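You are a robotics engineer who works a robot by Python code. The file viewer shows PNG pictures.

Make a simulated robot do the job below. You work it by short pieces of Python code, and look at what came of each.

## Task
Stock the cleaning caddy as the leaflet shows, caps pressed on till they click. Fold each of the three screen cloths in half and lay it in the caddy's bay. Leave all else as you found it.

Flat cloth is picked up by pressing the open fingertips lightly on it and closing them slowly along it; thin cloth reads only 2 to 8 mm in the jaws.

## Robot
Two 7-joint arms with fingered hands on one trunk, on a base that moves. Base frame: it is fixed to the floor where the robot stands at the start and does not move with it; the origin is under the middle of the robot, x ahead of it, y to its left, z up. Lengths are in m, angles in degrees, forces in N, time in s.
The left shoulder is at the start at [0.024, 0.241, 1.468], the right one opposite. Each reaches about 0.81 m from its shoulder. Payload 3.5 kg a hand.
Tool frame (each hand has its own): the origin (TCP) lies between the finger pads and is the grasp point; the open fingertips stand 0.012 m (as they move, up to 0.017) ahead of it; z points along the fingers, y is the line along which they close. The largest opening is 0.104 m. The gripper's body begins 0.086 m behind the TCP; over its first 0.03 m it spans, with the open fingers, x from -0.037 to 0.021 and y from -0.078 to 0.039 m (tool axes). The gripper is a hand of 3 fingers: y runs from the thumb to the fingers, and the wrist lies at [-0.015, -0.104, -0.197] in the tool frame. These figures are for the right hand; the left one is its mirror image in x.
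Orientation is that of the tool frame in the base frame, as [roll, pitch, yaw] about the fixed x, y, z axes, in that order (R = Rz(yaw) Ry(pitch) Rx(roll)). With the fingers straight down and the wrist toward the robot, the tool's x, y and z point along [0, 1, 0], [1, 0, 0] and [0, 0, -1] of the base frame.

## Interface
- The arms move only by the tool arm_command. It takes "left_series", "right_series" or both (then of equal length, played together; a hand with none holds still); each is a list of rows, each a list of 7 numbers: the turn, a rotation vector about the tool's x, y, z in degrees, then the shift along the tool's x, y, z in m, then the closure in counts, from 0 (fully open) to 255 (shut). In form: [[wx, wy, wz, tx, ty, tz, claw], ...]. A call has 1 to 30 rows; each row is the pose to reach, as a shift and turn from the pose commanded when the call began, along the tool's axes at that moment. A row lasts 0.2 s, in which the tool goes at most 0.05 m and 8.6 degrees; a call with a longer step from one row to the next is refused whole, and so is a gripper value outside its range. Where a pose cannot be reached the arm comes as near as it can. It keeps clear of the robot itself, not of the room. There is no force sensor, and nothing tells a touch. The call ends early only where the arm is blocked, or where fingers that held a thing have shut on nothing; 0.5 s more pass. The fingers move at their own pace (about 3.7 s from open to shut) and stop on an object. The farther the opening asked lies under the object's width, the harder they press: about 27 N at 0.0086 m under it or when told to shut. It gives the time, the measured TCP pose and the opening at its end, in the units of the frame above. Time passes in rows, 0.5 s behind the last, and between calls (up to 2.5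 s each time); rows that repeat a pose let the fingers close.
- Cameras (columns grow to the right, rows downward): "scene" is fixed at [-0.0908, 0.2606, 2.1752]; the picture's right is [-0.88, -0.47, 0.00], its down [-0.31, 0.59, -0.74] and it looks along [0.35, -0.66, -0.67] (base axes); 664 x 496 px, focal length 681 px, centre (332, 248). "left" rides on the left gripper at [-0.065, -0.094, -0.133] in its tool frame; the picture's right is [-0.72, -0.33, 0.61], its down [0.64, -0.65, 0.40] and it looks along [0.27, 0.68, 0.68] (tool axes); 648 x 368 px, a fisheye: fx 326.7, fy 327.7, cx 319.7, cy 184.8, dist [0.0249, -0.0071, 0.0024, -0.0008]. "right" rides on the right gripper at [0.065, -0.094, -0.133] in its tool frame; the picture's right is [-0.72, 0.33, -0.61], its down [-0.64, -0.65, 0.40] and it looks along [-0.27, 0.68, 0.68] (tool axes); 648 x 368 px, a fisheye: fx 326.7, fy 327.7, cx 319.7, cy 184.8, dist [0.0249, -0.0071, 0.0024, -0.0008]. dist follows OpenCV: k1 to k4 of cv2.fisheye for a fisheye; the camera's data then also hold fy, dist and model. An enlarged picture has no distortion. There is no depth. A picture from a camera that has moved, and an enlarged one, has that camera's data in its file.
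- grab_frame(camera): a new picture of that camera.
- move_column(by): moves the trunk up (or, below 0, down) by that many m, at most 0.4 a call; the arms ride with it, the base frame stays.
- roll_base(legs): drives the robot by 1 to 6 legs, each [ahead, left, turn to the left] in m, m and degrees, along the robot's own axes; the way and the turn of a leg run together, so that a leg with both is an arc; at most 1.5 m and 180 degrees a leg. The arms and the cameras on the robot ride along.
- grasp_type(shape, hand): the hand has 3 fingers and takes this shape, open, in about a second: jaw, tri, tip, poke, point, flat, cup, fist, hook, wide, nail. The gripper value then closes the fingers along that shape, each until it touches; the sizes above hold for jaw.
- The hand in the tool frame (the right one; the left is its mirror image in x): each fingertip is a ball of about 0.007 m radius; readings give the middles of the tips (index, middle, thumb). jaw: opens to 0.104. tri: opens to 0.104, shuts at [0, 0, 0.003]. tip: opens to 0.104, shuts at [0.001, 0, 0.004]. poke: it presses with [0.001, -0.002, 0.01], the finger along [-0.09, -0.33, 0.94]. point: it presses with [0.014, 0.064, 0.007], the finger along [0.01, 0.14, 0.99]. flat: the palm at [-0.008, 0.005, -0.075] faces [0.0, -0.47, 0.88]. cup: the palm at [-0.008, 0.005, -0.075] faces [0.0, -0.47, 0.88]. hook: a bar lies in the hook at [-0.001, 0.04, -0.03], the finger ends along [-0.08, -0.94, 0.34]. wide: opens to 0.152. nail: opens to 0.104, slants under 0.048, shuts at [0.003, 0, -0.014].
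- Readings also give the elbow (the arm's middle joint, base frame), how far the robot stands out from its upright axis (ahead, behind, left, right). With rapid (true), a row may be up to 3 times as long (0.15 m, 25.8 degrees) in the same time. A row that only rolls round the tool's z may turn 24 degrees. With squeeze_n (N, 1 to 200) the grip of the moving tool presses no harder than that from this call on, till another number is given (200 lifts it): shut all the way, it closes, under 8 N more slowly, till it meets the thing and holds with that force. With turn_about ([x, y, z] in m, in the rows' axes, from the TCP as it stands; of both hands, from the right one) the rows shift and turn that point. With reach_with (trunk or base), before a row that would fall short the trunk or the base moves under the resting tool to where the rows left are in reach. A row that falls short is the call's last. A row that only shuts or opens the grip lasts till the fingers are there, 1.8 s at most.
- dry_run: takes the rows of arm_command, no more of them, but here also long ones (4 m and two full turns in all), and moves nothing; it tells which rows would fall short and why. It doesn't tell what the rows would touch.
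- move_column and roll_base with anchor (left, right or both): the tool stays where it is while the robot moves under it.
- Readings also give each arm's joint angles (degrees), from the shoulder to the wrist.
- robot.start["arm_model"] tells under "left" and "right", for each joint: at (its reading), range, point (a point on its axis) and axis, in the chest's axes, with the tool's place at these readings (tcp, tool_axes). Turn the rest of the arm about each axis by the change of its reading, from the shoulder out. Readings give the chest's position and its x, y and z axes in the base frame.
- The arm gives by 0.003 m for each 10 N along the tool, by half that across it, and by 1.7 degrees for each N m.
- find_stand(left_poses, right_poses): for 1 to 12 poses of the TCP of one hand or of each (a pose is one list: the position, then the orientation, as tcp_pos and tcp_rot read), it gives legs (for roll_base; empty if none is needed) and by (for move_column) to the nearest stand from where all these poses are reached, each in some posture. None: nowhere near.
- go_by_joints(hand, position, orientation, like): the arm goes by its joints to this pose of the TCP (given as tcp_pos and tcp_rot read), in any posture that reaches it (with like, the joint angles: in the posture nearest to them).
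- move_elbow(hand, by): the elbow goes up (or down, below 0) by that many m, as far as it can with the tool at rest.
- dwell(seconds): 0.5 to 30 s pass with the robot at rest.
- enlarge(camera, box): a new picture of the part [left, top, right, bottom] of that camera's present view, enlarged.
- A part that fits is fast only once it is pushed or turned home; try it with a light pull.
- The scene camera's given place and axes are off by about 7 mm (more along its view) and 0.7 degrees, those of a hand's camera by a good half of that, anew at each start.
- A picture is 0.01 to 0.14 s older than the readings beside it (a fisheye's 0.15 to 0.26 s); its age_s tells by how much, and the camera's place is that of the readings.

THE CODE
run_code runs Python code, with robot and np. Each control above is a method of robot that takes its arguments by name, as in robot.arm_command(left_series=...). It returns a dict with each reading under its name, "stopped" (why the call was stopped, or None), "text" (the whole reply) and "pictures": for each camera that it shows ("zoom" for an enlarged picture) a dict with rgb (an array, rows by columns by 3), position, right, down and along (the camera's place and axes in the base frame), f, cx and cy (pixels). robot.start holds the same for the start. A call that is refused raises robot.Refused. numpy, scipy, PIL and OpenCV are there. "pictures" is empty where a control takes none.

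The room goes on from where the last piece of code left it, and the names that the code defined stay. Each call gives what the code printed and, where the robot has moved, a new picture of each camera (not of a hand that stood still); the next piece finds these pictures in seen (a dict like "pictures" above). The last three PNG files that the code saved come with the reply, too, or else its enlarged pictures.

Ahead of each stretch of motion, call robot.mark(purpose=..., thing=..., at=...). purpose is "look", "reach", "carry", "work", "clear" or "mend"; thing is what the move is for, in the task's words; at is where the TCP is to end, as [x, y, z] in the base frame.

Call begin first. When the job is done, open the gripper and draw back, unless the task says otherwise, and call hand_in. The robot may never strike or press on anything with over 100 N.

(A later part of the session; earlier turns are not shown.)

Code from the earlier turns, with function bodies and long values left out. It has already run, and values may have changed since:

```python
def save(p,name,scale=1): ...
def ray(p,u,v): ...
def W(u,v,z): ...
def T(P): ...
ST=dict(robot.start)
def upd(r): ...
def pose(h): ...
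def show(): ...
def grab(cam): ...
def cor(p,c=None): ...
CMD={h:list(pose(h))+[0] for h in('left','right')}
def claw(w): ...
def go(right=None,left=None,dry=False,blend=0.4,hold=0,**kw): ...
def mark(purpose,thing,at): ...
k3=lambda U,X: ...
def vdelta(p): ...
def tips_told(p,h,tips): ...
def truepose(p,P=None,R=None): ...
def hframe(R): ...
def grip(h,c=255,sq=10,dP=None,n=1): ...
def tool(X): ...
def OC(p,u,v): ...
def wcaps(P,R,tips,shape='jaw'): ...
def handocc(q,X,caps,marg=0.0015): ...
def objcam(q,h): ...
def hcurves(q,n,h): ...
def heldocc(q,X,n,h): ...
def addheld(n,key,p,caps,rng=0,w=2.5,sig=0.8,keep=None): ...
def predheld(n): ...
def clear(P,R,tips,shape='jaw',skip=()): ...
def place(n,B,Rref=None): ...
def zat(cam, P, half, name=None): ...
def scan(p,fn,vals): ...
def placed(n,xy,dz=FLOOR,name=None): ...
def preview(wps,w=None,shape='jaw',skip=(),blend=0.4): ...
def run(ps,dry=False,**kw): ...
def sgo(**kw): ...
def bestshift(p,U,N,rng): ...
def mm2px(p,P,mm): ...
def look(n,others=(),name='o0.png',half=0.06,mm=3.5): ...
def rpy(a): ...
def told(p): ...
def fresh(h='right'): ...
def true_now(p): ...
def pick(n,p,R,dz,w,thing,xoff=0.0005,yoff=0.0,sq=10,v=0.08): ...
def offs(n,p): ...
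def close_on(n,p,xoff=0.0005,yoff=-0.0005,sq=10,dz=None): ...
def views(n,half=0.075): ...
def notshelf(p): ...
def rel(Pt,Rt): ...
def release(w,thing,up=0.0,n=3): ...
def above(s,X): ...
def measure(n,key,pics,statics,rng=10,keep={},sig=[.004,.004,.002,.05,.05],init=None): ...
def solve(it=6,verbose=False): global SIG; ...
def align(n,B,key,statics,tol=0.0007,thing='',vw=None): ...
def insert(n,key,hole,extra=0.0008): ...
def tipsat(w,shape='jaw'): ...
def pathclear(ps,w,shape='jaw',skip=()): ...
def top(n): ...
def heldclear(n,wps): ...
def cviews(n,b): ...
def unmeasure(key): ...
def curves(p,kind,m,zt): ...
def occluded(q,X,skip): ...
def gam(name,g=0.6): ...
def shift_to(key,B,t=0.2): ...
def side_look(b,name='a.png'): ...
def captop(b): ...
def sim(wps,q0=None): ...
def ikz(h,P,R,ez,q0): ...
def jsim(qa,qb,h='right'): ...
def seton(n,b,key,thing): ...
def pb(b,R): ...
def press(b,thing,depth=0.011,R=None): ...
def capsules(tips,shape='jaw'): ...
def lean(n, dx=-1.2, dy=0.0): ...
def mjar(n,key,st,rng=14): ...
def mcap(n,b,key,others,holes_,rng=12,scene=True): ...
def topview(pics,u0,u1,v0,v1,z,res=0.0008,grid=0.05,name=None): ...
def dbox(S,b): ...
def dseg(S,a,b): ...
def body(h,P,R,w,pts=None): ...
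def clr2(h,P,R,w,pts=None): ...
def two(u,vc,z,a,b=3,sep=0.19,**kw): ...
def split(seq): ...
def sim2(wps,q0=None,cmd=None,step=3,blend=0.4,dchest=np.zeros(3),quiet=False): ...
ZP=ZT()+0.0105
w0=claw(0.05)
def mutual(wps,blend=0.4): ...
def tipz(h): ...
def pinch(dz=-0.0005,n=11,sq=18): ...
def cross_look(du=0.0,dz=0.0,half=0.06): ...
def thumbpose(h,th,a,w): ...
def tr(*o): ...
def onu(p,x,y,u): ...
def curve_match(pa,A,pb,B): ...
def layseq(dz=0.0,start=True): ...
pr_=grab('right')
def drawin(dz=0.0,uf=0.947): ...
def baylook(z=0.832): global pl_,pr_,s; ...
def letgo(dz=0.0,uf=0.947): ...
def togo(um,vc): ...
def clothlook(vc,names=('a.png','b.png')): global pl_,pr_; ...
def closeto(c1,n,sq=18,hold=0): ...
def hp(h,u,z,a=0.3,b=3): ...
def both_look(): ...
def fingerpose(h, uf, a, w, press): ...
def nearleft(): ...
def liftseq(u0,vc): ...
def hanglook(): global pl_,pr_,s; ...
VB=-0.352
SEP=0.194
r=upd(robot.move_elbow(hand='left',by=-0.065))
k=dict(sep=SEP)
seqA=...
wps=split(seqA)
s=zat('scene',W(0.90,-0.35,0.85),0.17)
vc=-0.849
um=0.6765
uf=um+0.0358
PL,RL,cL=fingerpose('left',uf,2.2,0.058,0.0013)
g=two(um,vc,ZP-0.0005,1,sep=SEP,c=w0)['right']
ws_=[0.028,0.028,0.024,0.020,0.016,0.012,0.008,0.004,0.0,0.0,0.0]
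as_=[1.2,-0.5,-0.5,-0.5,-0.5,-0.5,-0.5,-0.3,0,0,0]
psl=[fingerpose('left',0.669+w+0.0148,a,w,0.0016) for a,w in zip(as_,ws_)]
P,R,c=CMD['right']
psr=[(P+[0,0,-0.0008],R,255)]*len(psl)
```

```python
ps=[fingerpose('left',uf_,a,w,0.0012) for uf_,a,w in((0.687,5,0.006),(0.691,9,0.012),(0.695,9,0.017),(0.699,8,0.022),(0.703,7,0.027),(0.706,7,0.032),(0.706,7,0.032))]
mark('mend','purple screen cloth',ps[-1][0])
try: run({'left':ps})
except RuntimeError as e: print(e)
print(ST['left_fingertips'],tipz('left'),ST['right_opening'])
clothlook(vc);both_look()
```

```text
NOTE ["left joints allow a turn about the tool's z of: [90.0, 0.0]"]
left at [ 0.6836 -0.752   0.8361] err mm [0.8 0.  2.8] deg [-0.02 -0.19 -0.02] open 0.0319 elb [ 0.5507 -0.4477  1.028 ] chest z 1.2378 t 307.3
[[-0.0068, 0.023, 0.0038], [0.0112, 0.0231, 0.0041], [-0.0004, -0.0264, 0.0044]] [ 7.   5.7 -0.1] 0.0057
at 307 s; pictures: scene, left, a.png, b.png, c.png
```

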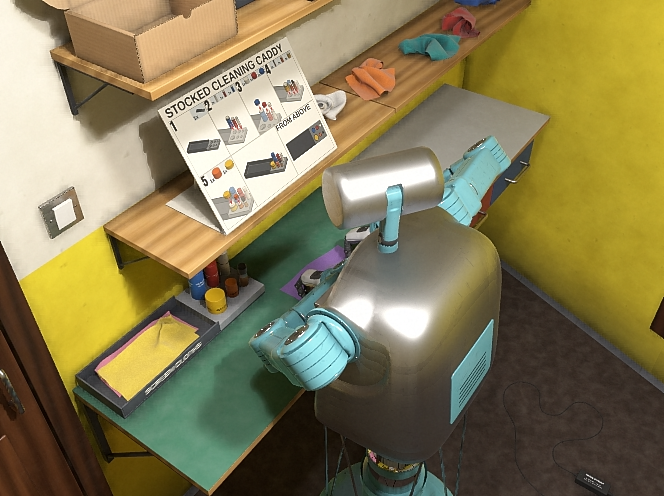

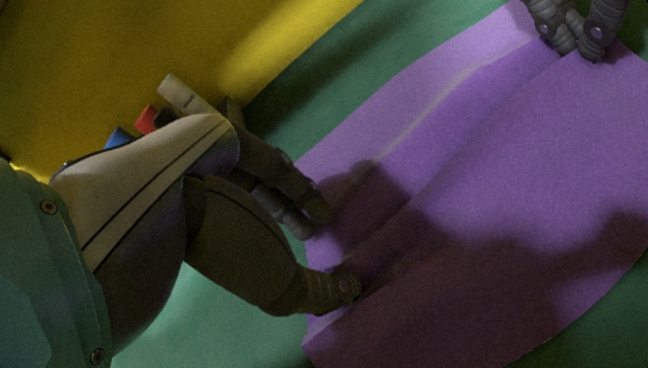

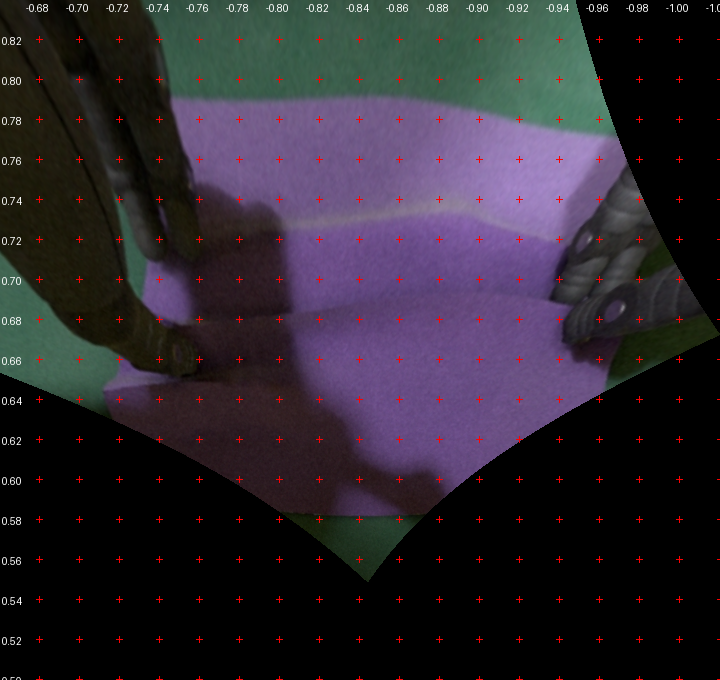

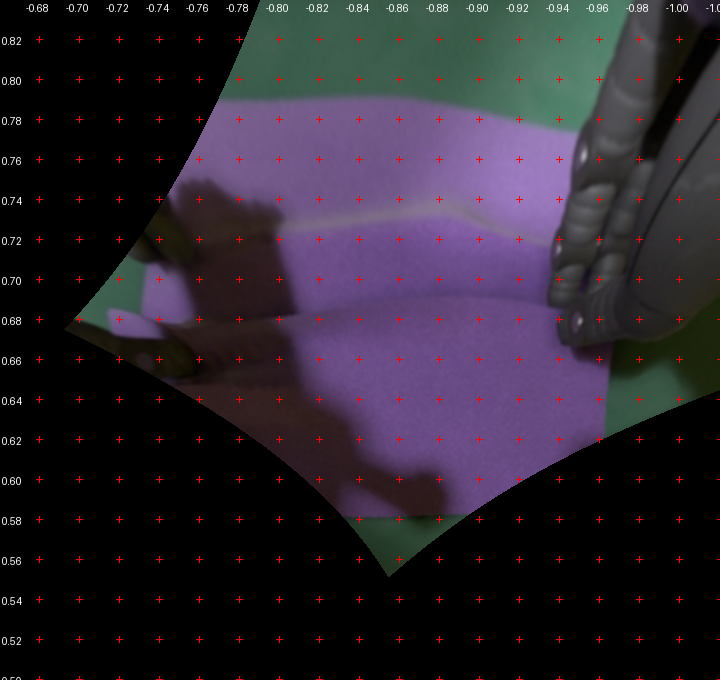

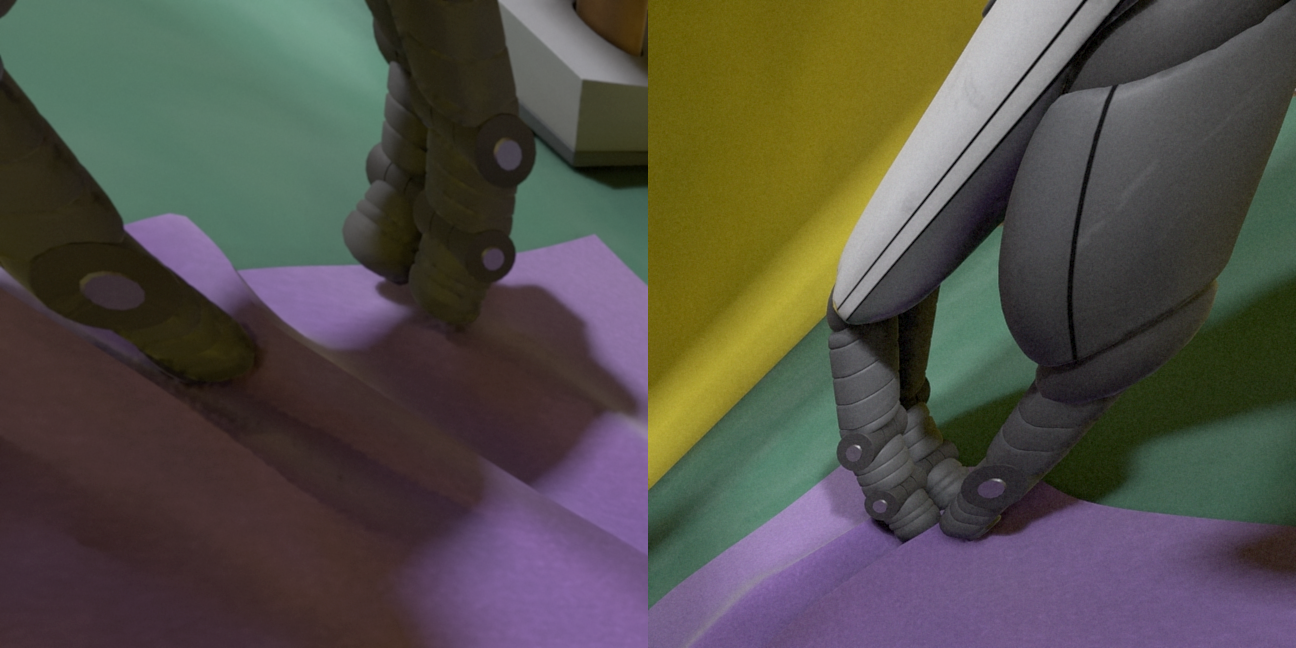

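```python
ps=[fingerpose('left',uf_,a,w,0.0016) for uf_,a,w in((0.706,3,0.032),(0.706,-1.2,0.032),(0.706,-1.2,0.032),(0.7025,-1.2,0.028),(0.699,-1.2,0.024),(0.696,-1.2,0.020),(0.693,-1.0,0.016),(0.690,-0.5,0.012),(0.687,0,0.008),(0.6845,0.5,0.004),(0.682,1,0.0),(0.682,1,0.0),(0.682,1,0.0))]
mark('mend','purple screen cloth',ps[-1][0])
try: run({'left':ps},squeeze_n=18)
except RuntimeError as e: print(e)
print(ST['left_fingertips'],tipz('left'),ST['right_opening'])
clothlook(vc);both_look()
```

```text
NOTE ["left joints allow a turn about the tool's z of: [90.0, 0.0]"]
left at [ 0.6755 -0.7529  0.8336] err mm [ 0.3 -0.9  2.1] deg [-0.2  -0.3  -0.13] open 0.0078 elb [ 0.5497 -0.4479  1.027 ] chest z 1.2378 t 310.5
[[-0.007, 0.0085, 0.0028], [0.011, 0.0075, 0.0029], [-0.001, -0.0056, -0.0002]] [2.8 1.7 5.1] 0.0057
at 310 s; pictures: scene, left, a.png, b.png, c.png
```

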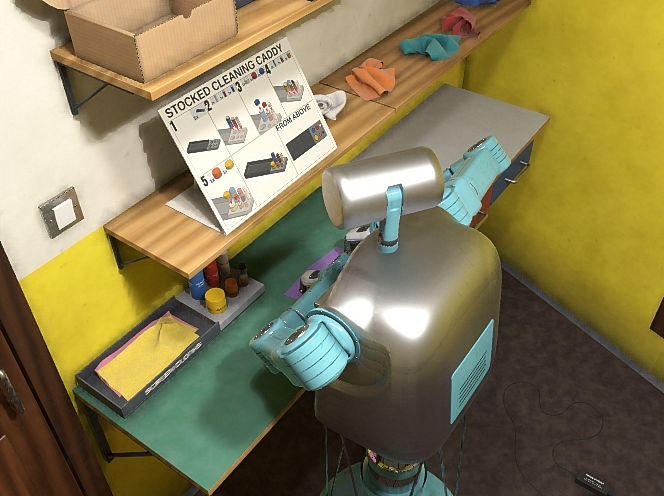

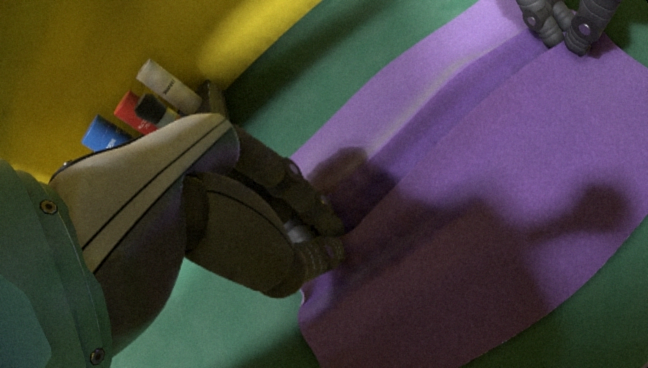

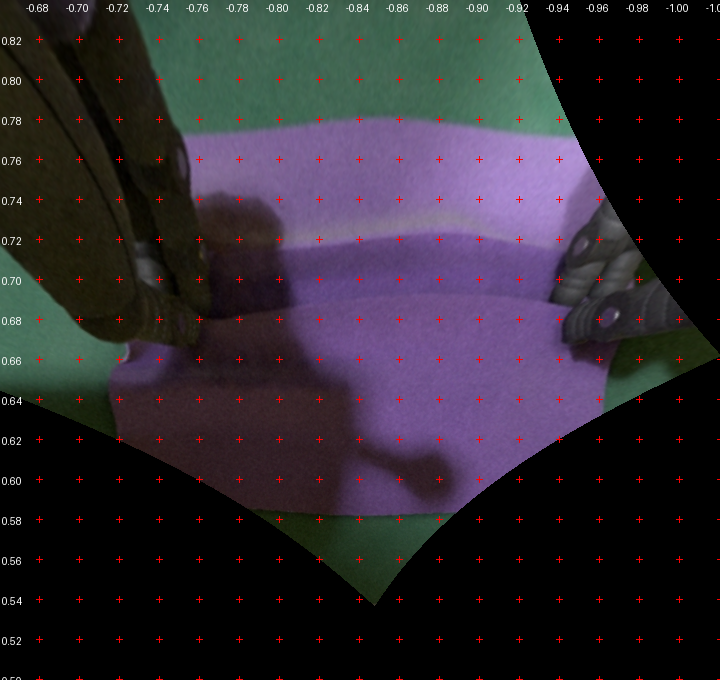

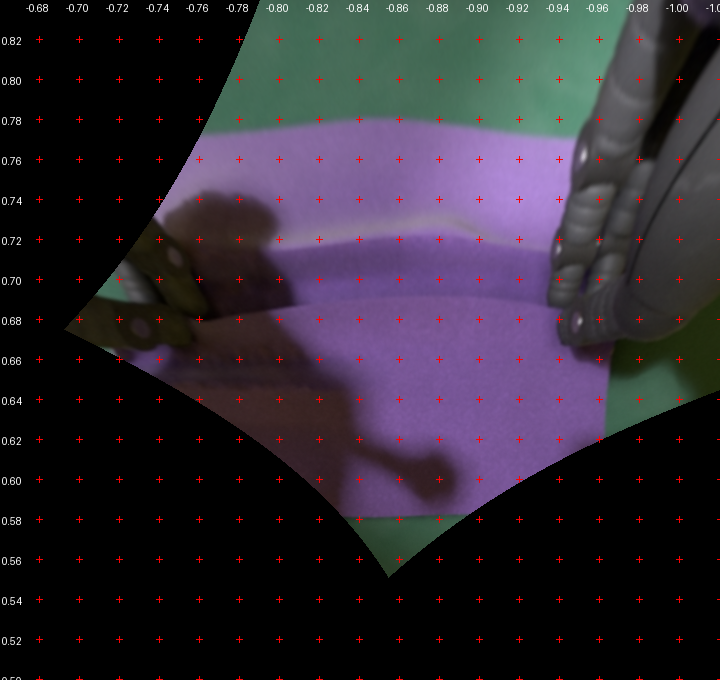

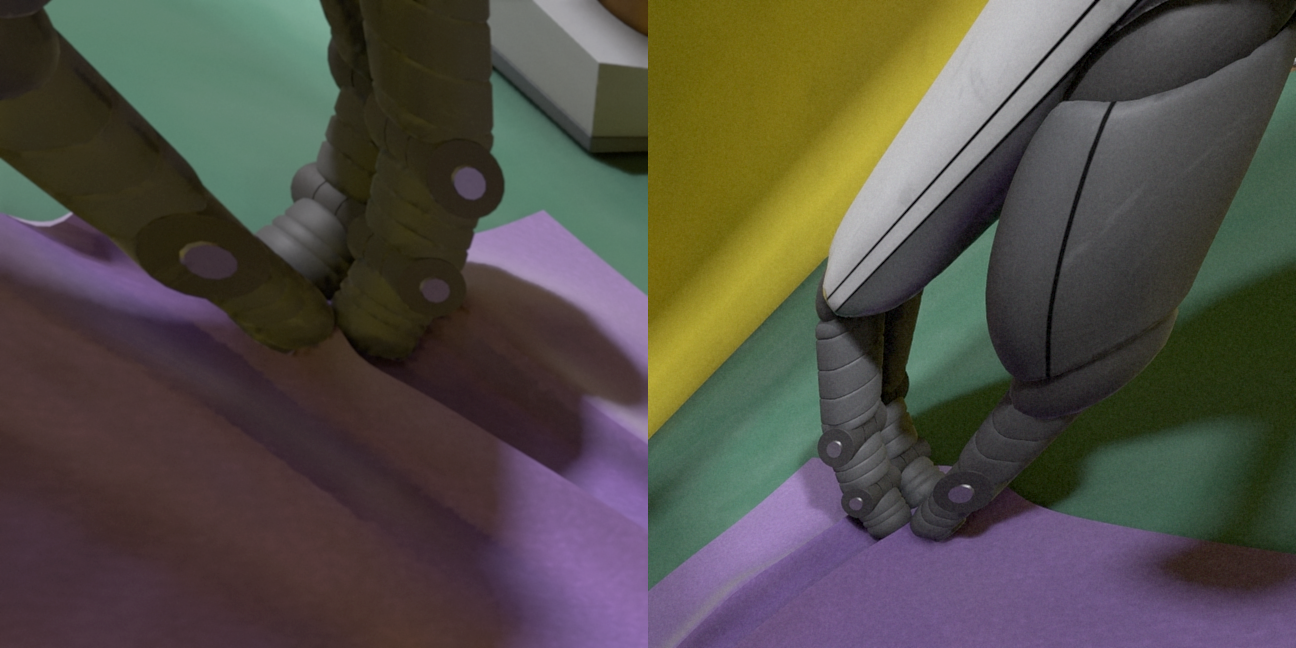

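```python
SEP=0.193;VB=-0.356;um=0.676
k=dict(sep=SEP,c=255)
seqB=[two(um,vc,ZP+0.025,1,t=0.6,**k),two(um+0.004,vc,0.91,3,t=0.8,**k),two(0.71,vc+0.008,0.958,8,t=0.6,**k),two(0.748,vc+0.08,0.965,14,t=0.7,**k),two(0.757,-0.50,0.968,18,t=1.7,**k),two(0.778,VB,0.965,25,t=1.1,**k)]
wps=split(seqB);sim2(wps,quiet=True);mutual(wps)
mark('work','purple screen cloth',wps['right'][-1]['P'])
sgo(**wps)
for h in('left','right'): print(h,ST[h+'_fingertips'])
hanglook()
```

```text
left 30 rows, max step 6.9 {'table': 0}
right 30 rows, max step 7.2 {'table': 1}
between the arms mm [37, 37, 37, 37, 37, 37, 37, 37, 37, 37, 37, 37, 37, 37, 37, 37, 37, 37, 37, 37, 37, 37, 37, 37, 37, 37, 37, 37, 37, 37]
NOTE ["left joints allow a turn about the tool's z of: [30.0, -110.0]", "right joints allow a turn about the tool's z of: [40.0, -90.0]"]
right at [ 0.7777 -0.4528  0.9644] err mm [-0.3 -0.3 -0.6] deg [ 0.28 -0.06 -0.07] open 0.0054 elb [ 0.6225 -0.7577  1.088 ] chest z 1.2375 t 316.9
left at [ 0.7775 -0.2591  0.9638] err mm [-0.5  0.4 -1.2] deg [-0.18 -0.07 -0.13] open 0.0051 elb [ 0.4154 -0.0456  1.194 ] chest z 1.2375 t 316.9
left [[-0.005, 0.0076, 0.0047], [0.01, 0.0066, 0.0032], [-0.0003, -0.0052, 0.0009]]
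right [[0.0073, 0.009, 0.0038], [-0.011, 0.0081, 0.003], [0.0027, -0.0045, 0.0009]]
at 318 s; pictures: scene, right, left, c.png, a.png, b.png
```

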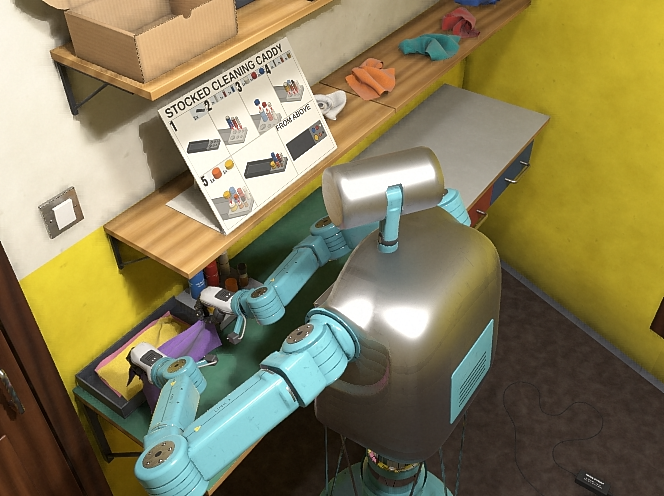

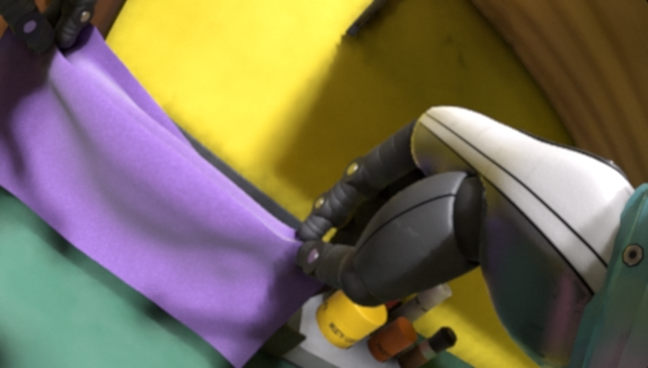

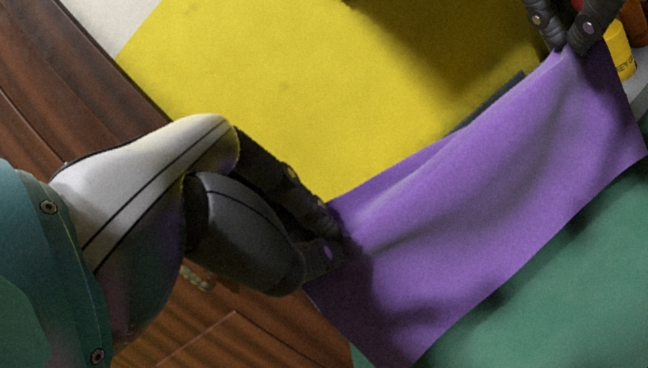

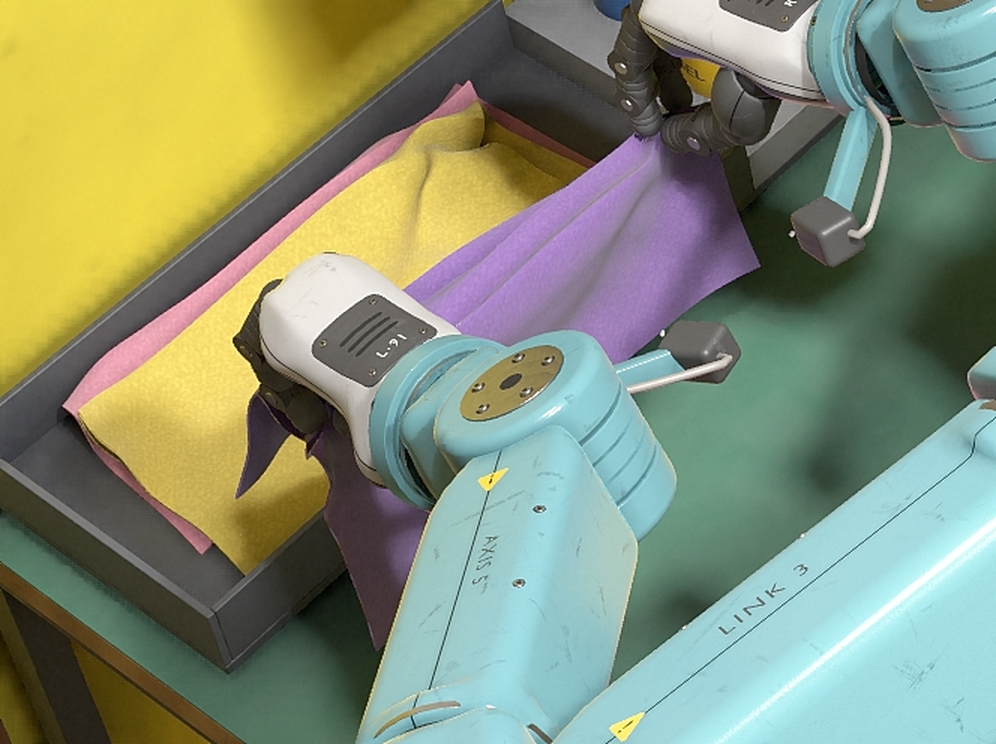

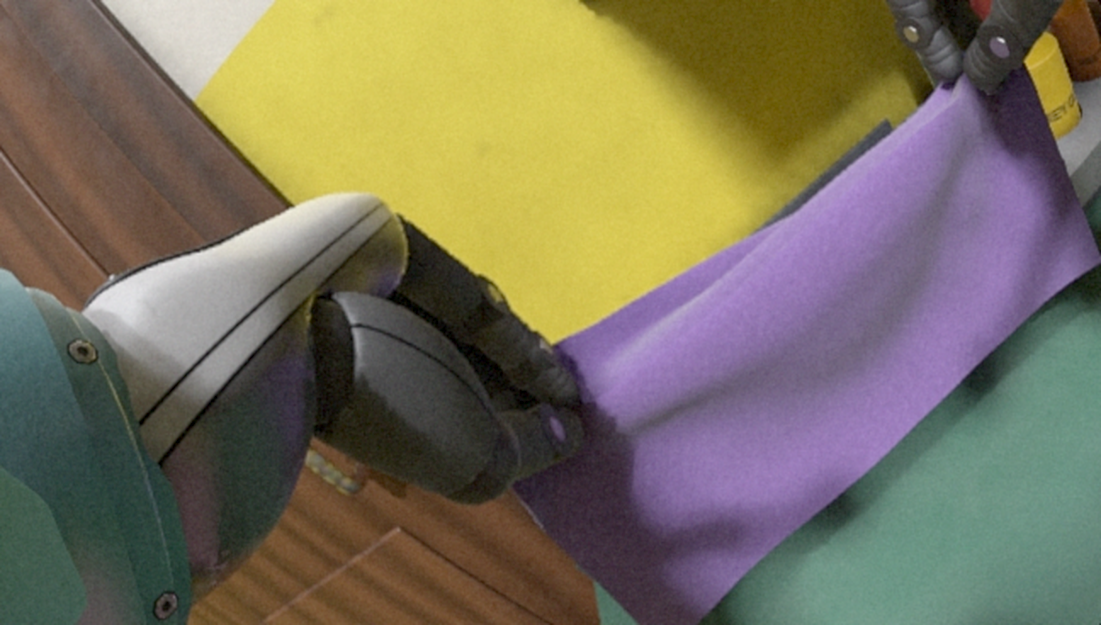

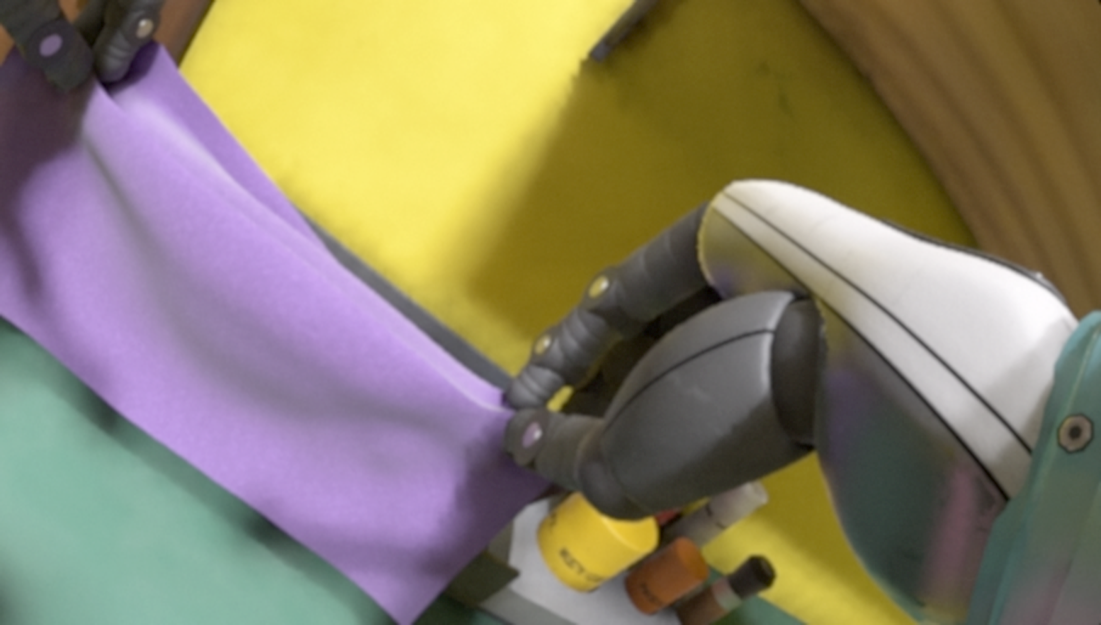

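```python
a=zat('right',W(0.79,-0.26,0.95),0.06);save(a,'a.png',1.4);gam('a.png',0.7)
b=zat('left',W(0.79,-0.26,0.955),0.045);save(b,'b.png',1.4);gam('b.png',0.6)
c=zat('scene',W(0.79,-0.24,0.92),0.075);save(c,'c.png',1.5);gam('c.png',0.6)
print('near right');tr((pr_,405/1.7,626/1.7),(s,760/1.5,268/1.5))
def onv(p,x,y,v):
    o,d=ray(cor(p),x,y);o=T(o);d=T(d);return np.round(o+d*(v-o[1])/d[1],4)
for v in(-0.225,-0.235,-0.245): print(v,'near left',onv(s,376/1.5,651/1.5,v),'far left',onv(s,237/1.5,499/1.5,v),'top',onv(s,250/1.5,398/1.5,v))
```

```text
near right
[ 0.7637 -0.4742  0.8549] [0.0002, 0.0002]
-0.225 near left [ 0.748  -0.225   0.8598] far left [ 0.8193 -0.225   0.9078] top [ 0.7821 -0.225   1.0029]
-0.235 near left [ 0.7662 -0.235   0.8323] far left [ 0.839  -0.235   0.8814] top [ 0.801  -0.235   0.9785]
-0.245 near left [ 0.7844 -0.245   0.8049] far left [ 0.8587 -0.245   0.8549] top [ 0.8199 -0.245   0.954 ]
at 318 s; pictures: a.png, b.png, c.png
```

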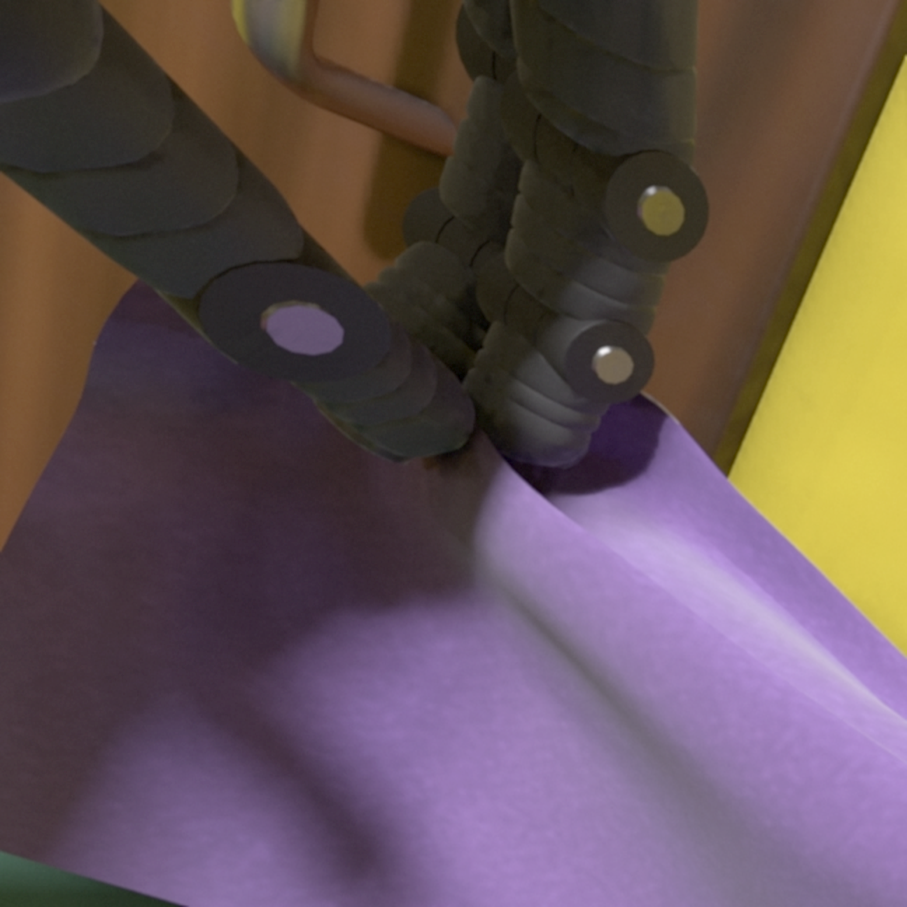

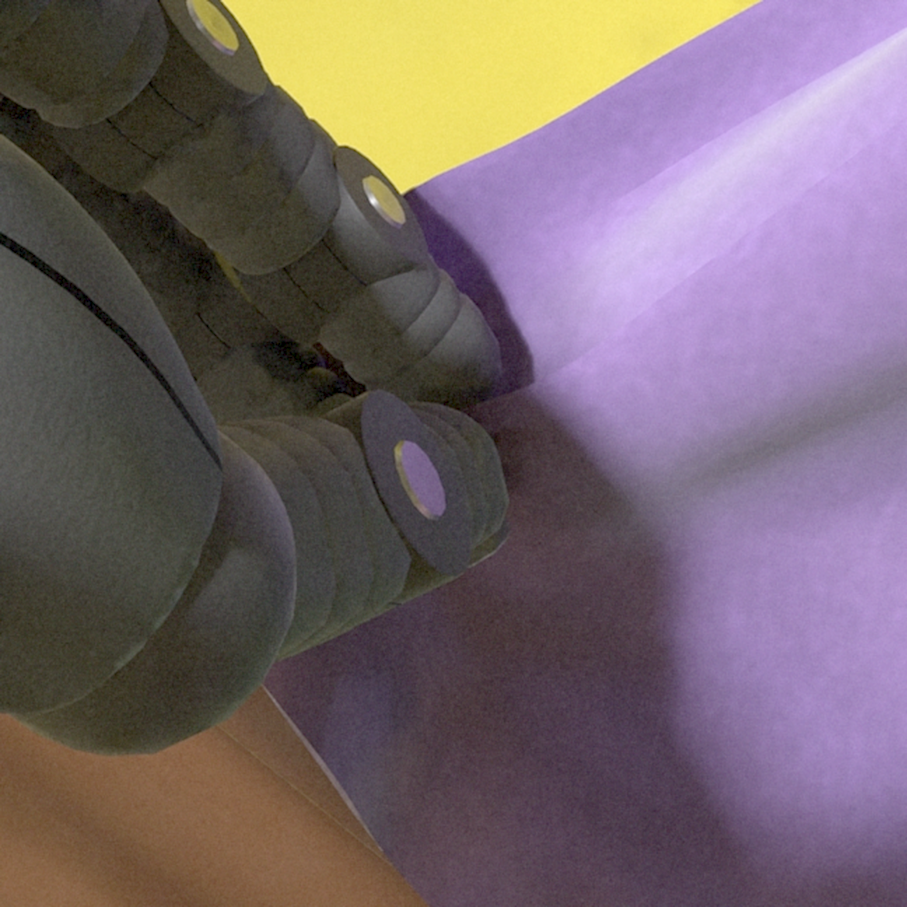

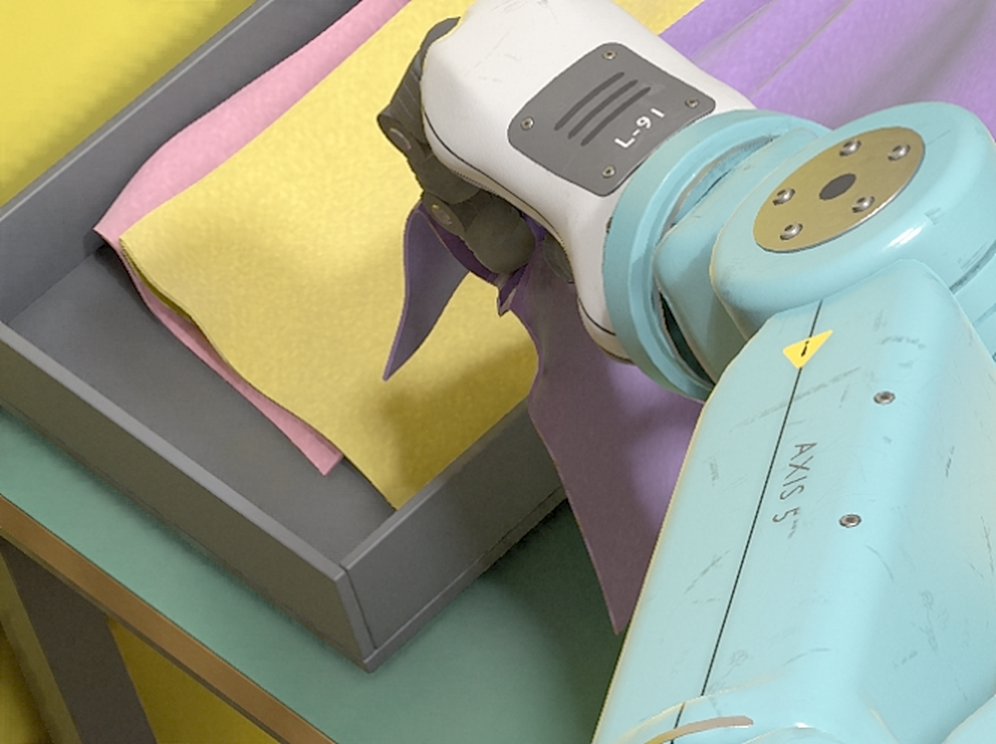

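```python
k=dict(sep=SEP,c=255)
seq=[two(0.80,VB,0.995,30,t=0.5,**k),two(0.88,VB,0.995,36,t=0.6,**k),two(0.952,VB,0.978,40,t=0.8,**k)]
wps=split(seq);sim2(wps)
mark('carry','purple screen cloth',two(0.857,VB,0.872,7,**k)['right']['P'])
sgo(**wps)
s=zat('scene',W(0.92,-0.35,0.88),0.17);save(s,'c.png',1.5);gam('c.png',0.8)
pl_=grab('left');pr_=grab('right');save(pl_,'a.png',1.7);save(pr_,'b.png',1.7);gam('a.png',0.7);gam('b.png',0.7)
```

```text
l [ 0.78  -0.259  0.968] [ 61.  81. -83. 130.  -1. -46.  91.] 0.0 elb [ 0.417 -0.046  1.194] ws 0.299
l [ 0.811 -0.259  0.994] [ 62.  79. -81. 127.  -3. -45.  92.] 0.0 elb [ 0.428 -0.049  1.191] ws 0.312
l [ 0.882 -0.259  0.993] [ 63.  69. -79. 112.  -9. -40.  94.] 0.0 elb [ 0.47  -0.068  1.166] ws 0.371
l [ 0.935 -0.259  0.982] [ 63.  60. -78.  99. -15. -35.  97.] 0.0 elb [ 0.503 -0.09   1.145] ws 0.422
l [ 0.952 -0.259  0.978] [ 62.  57. -77.  94. -17. -32.  98.] 0.0 elb [ 0.513 -0.099  1.138] ws 0.439
left 12 rows, max step 5.2 {'wall': 17}
r [ 0.78  -0.453  0.968] [ 67.  -6. -90.  94.  -2. -98.  92.] 0.0 elb [ 0.623 -0.757  1.09 ] ws 0.438
r [ 0.811 -0.452  0.994] [ 70.  -6. -90.  91.  -4. -96.  91.] 0.0 elb [ 0.631 -0.758  1.105] ws 0.447
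r [ 0.882 -0.453  0.993] [ 72.  -7. -90.  77.  -7. -83.  93.] 0.0 elb [ 0.635 -0.753  1.116] ws 0.489
r [ 0.935 -0.452  0.982] [ 73. -10. -91.  61. -10. -71.  96.] 0.0 elb [ 0.631 -0.735  1.119] ws 0.528
r [ 0.952 -0.452  0.978] [ 73. -12. -92.  55. -11. -66.  98.] 0.0 elb [ 0.628 -0.725  1.121] ws 0.542
right 12 rows, max step 5.8 {'shelf': 40, 'wall': 17}
NOTE ["left joints allow a turn about the tool's z of: [310.0, -210.0]", "right joints allow a turn about the tool's z of: [20.0, -90.0]"]
right at [ 0.9515 -0.4528  0.9775] err mm [-0.5 -0.3 -0.5] deg [-0.09 -0.26  0.06] open 0.0054 elb [ 0.6281 -0.7256  1.118 ] chest z 1.2365 t 320.4
left at [ 0.9511 -0.2598  0.977 ] err mm [-0.9 -0.3 -1. ] deg [ 0.1   0.14 -0.18] open 0.0051 elb [ 0.5137 -0.0985  1.14  ] chest z 1.2365 t 320.4
at 321 s; pictures: scene, right, left, c.png, a.png, b.png
```

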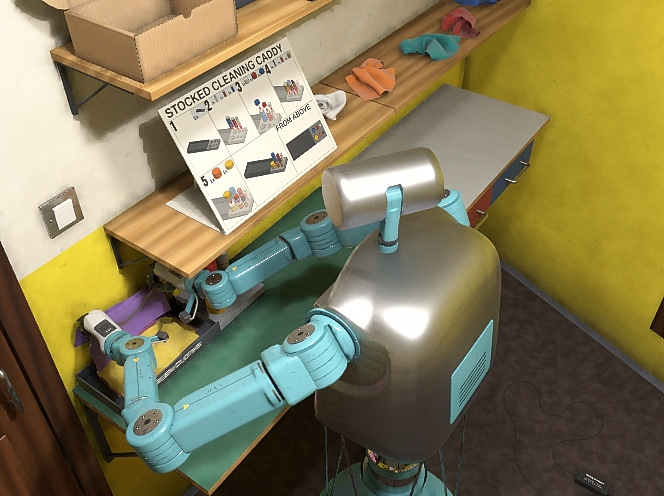

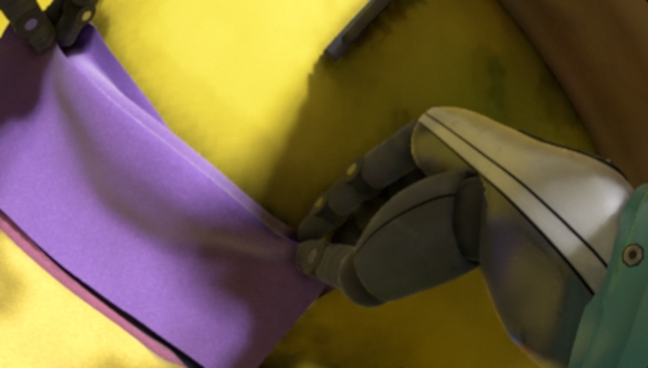

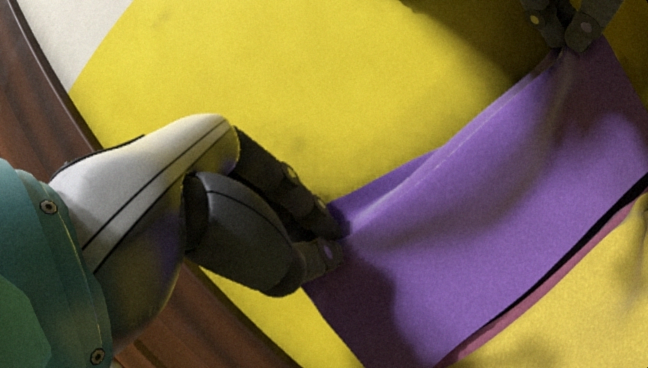

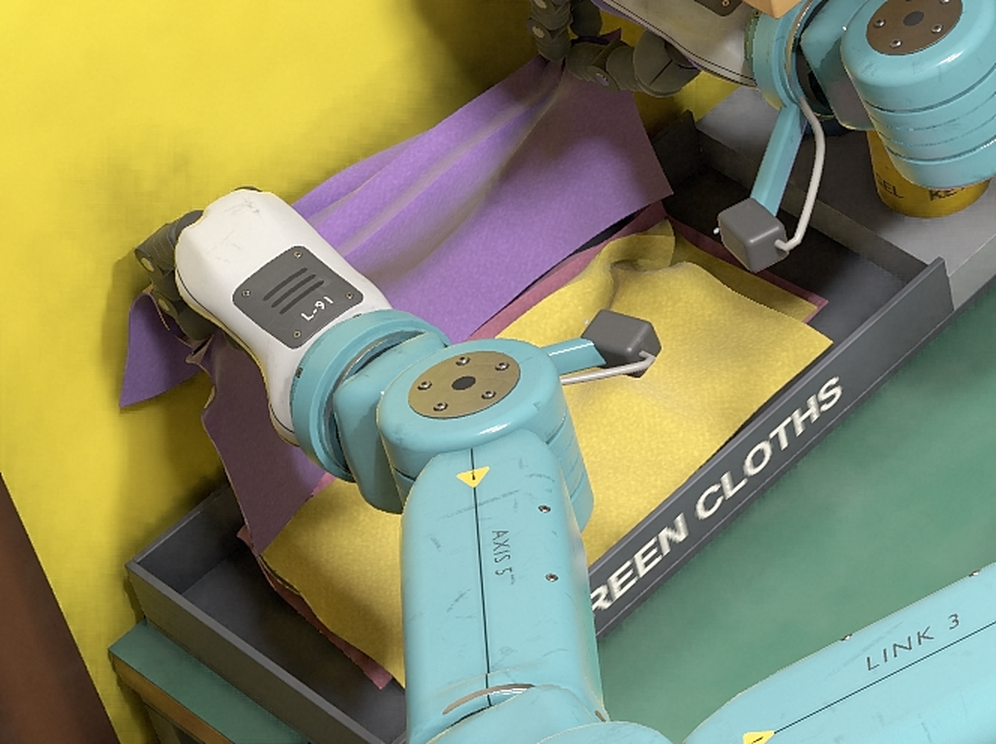

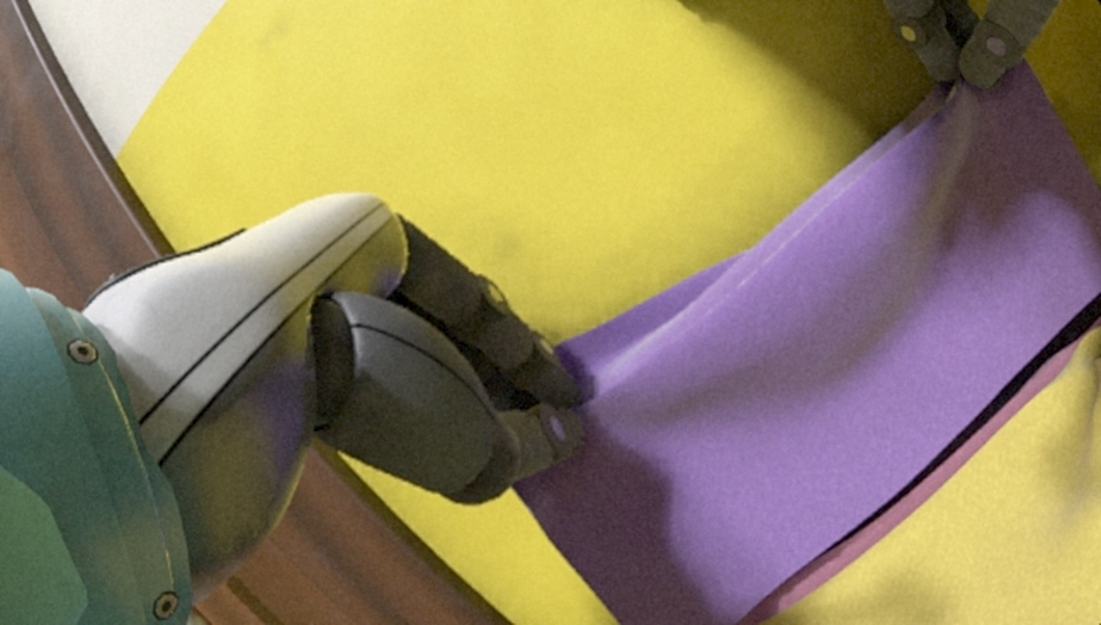

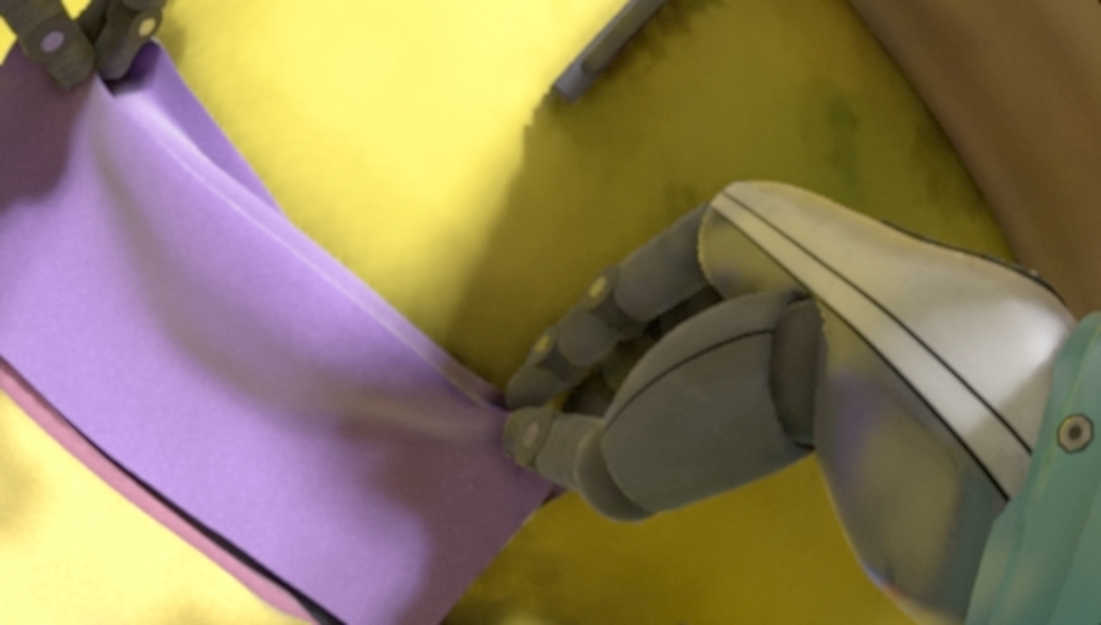

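```python
print('far left on wall',onu(s,120/1.5,407/1.5,0.983))
for u in(0.94,0.95,0.96): print(u,'near right',onu(s,672/1.5,193/1.5,u),'near left',onu(s,258/1.5,556/1.5,u))
k=dict(sep=SEP,c=255)
seq=[two(0.953,VB,0.957,38,t=0.5,**k),two(0.932,VB,0.941,26,t=0.5,**k),two(0.897,VB,0.906,14,t=0.7,**k),two(0.872,VB,0.883,8,t=0.5,**k),two(0.859,VB,0.873,5,t=0.4,**k)]
wps=split(seq);sim2(wps,quiet=True)
mark('carry','purple screen cloth',wps['right'][-1]['P'])
sgo(**wps)
baylook(0.84)
```

```text
far left on wall [ 0.983  -0.2169  0.9405]
0.94 near right [ 0.94   -0.4731  0.8739] near left [ 0.94   -0.2296  0.8605]
0.95 near right [ 0.95   -0.4799  0.8616] near left [ 0.95   -0.2341  0.8482]
0.96 near right [ 0.96   -0.4867  0.8494] near left [ 0.96   -0.2387  0.8358]
left 15 rows, max step 9.3 {'front': 16, 'wall': 17, 'table': 39}
right 15 rows, max step 4.8 {'front': 16, 'shelf': 38, 'wall': 17, 'table': 39}
NOTE ["left joints allow a turn about the tool's z of: [20.0, -140.0]", "right joints allow a turn about the tool's z of: [20.0, -60.0]"]
right at [ 0.8594 -0.4533  0.8724] err mm [ 0.4 -0.8 -0.6] deg [ 0.21 -0.09  0.13] open 0.0054 elb [ 0.6227 -0.7305  1.104 ] chest z 1.2374 t 324.6
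left at [ 0.8585 -0.2597  0.8718] err mm [-0.5 -0.2 -1.2] deg [-0.21 -0.09 -0.03] open 0.0 elb [ 0.5264 -0.0957  1.18  ] chest z 1.2374 t 324.6
at 325 s; pictures: scene, right, left, c.png, a.png, b.png
```

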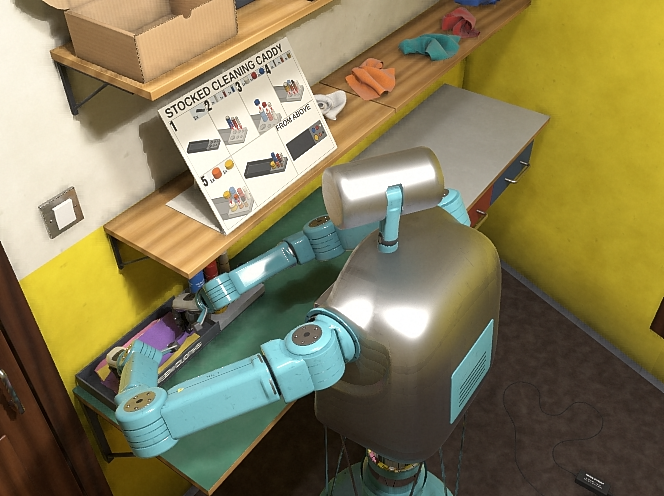

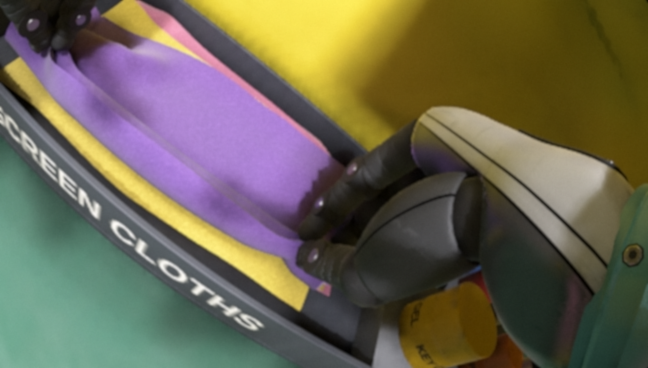

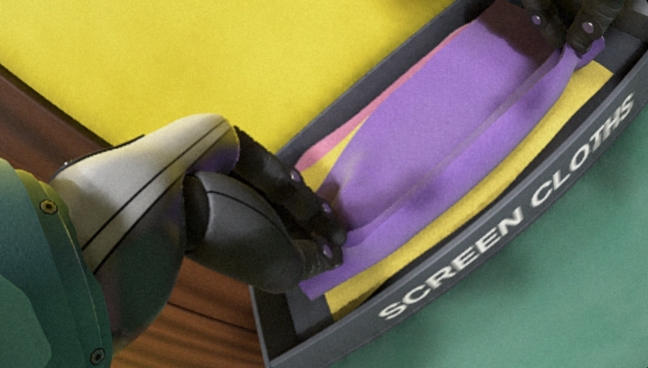

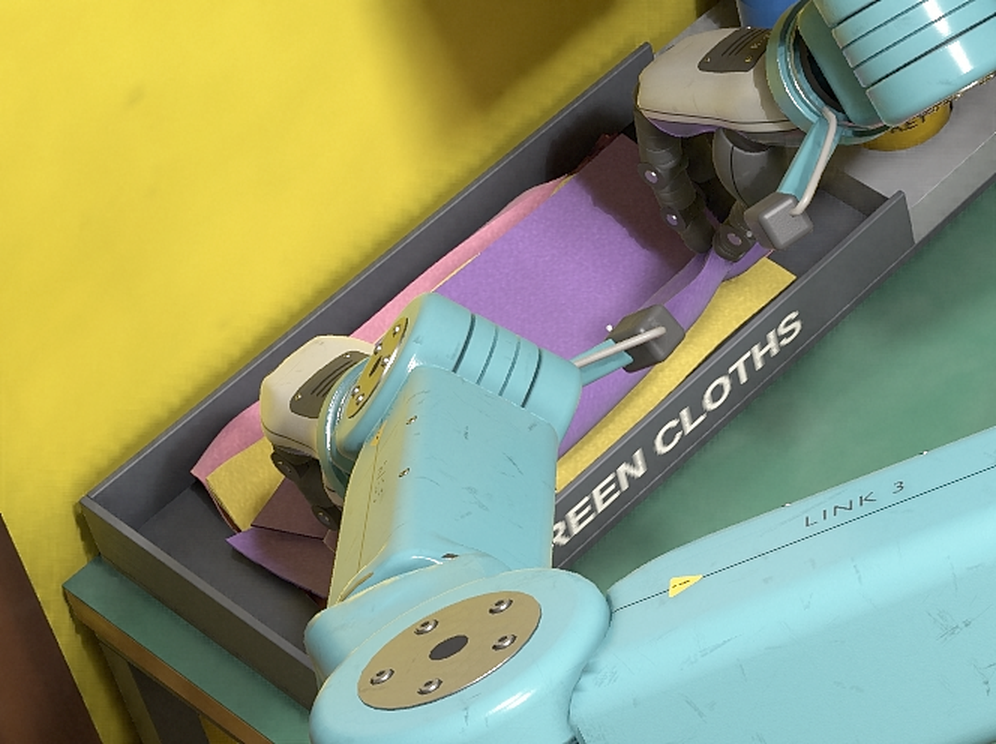

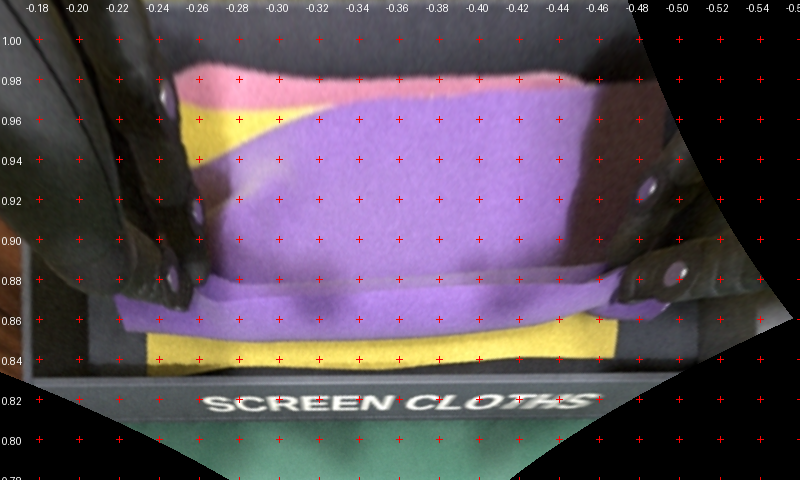

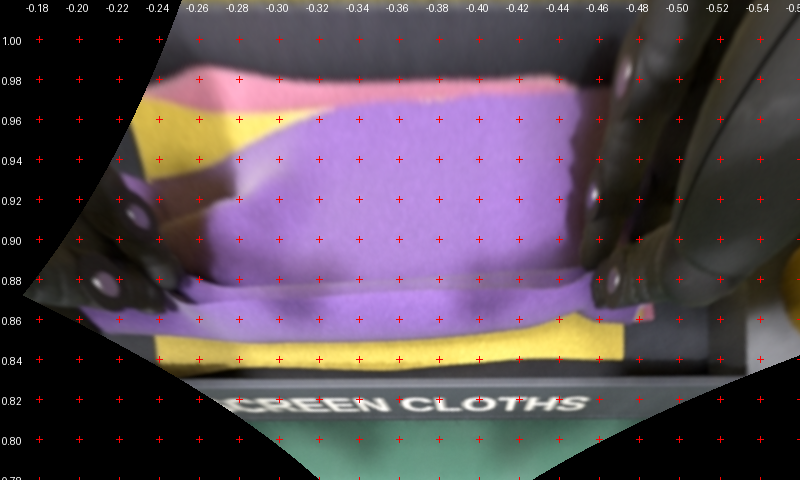

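```python
print(ST['left_fingertips'],ST['right_fingertips'])
a=zat('right',W(0.88,-0.25,0.85),0.07);save(a,'a.png',1.4);gam('a.png',0.7)
b=zat('left',W(0.88,-0.46,0.85),0.07);save(b,'b.png',1.4);gam('b.png',0.6)
c=zat('scene',W(0.89,-0.24,0.85),0.075);save(c,'c.png',1.5);gam('c.png',0.6)
```

```text
[[-0.0072, 0.0028, 0.0032], [0.0118, 0.0057, 0.0026], [0.0015, -0.0052, 0.0016]] [[0.0073, 0.009, 0.0038], [-0.0112, 0.007, 0.0024], [0.0015, -0.004, 0.0006]]
at 325 s; pictures: a.png, b.png, c.png
```

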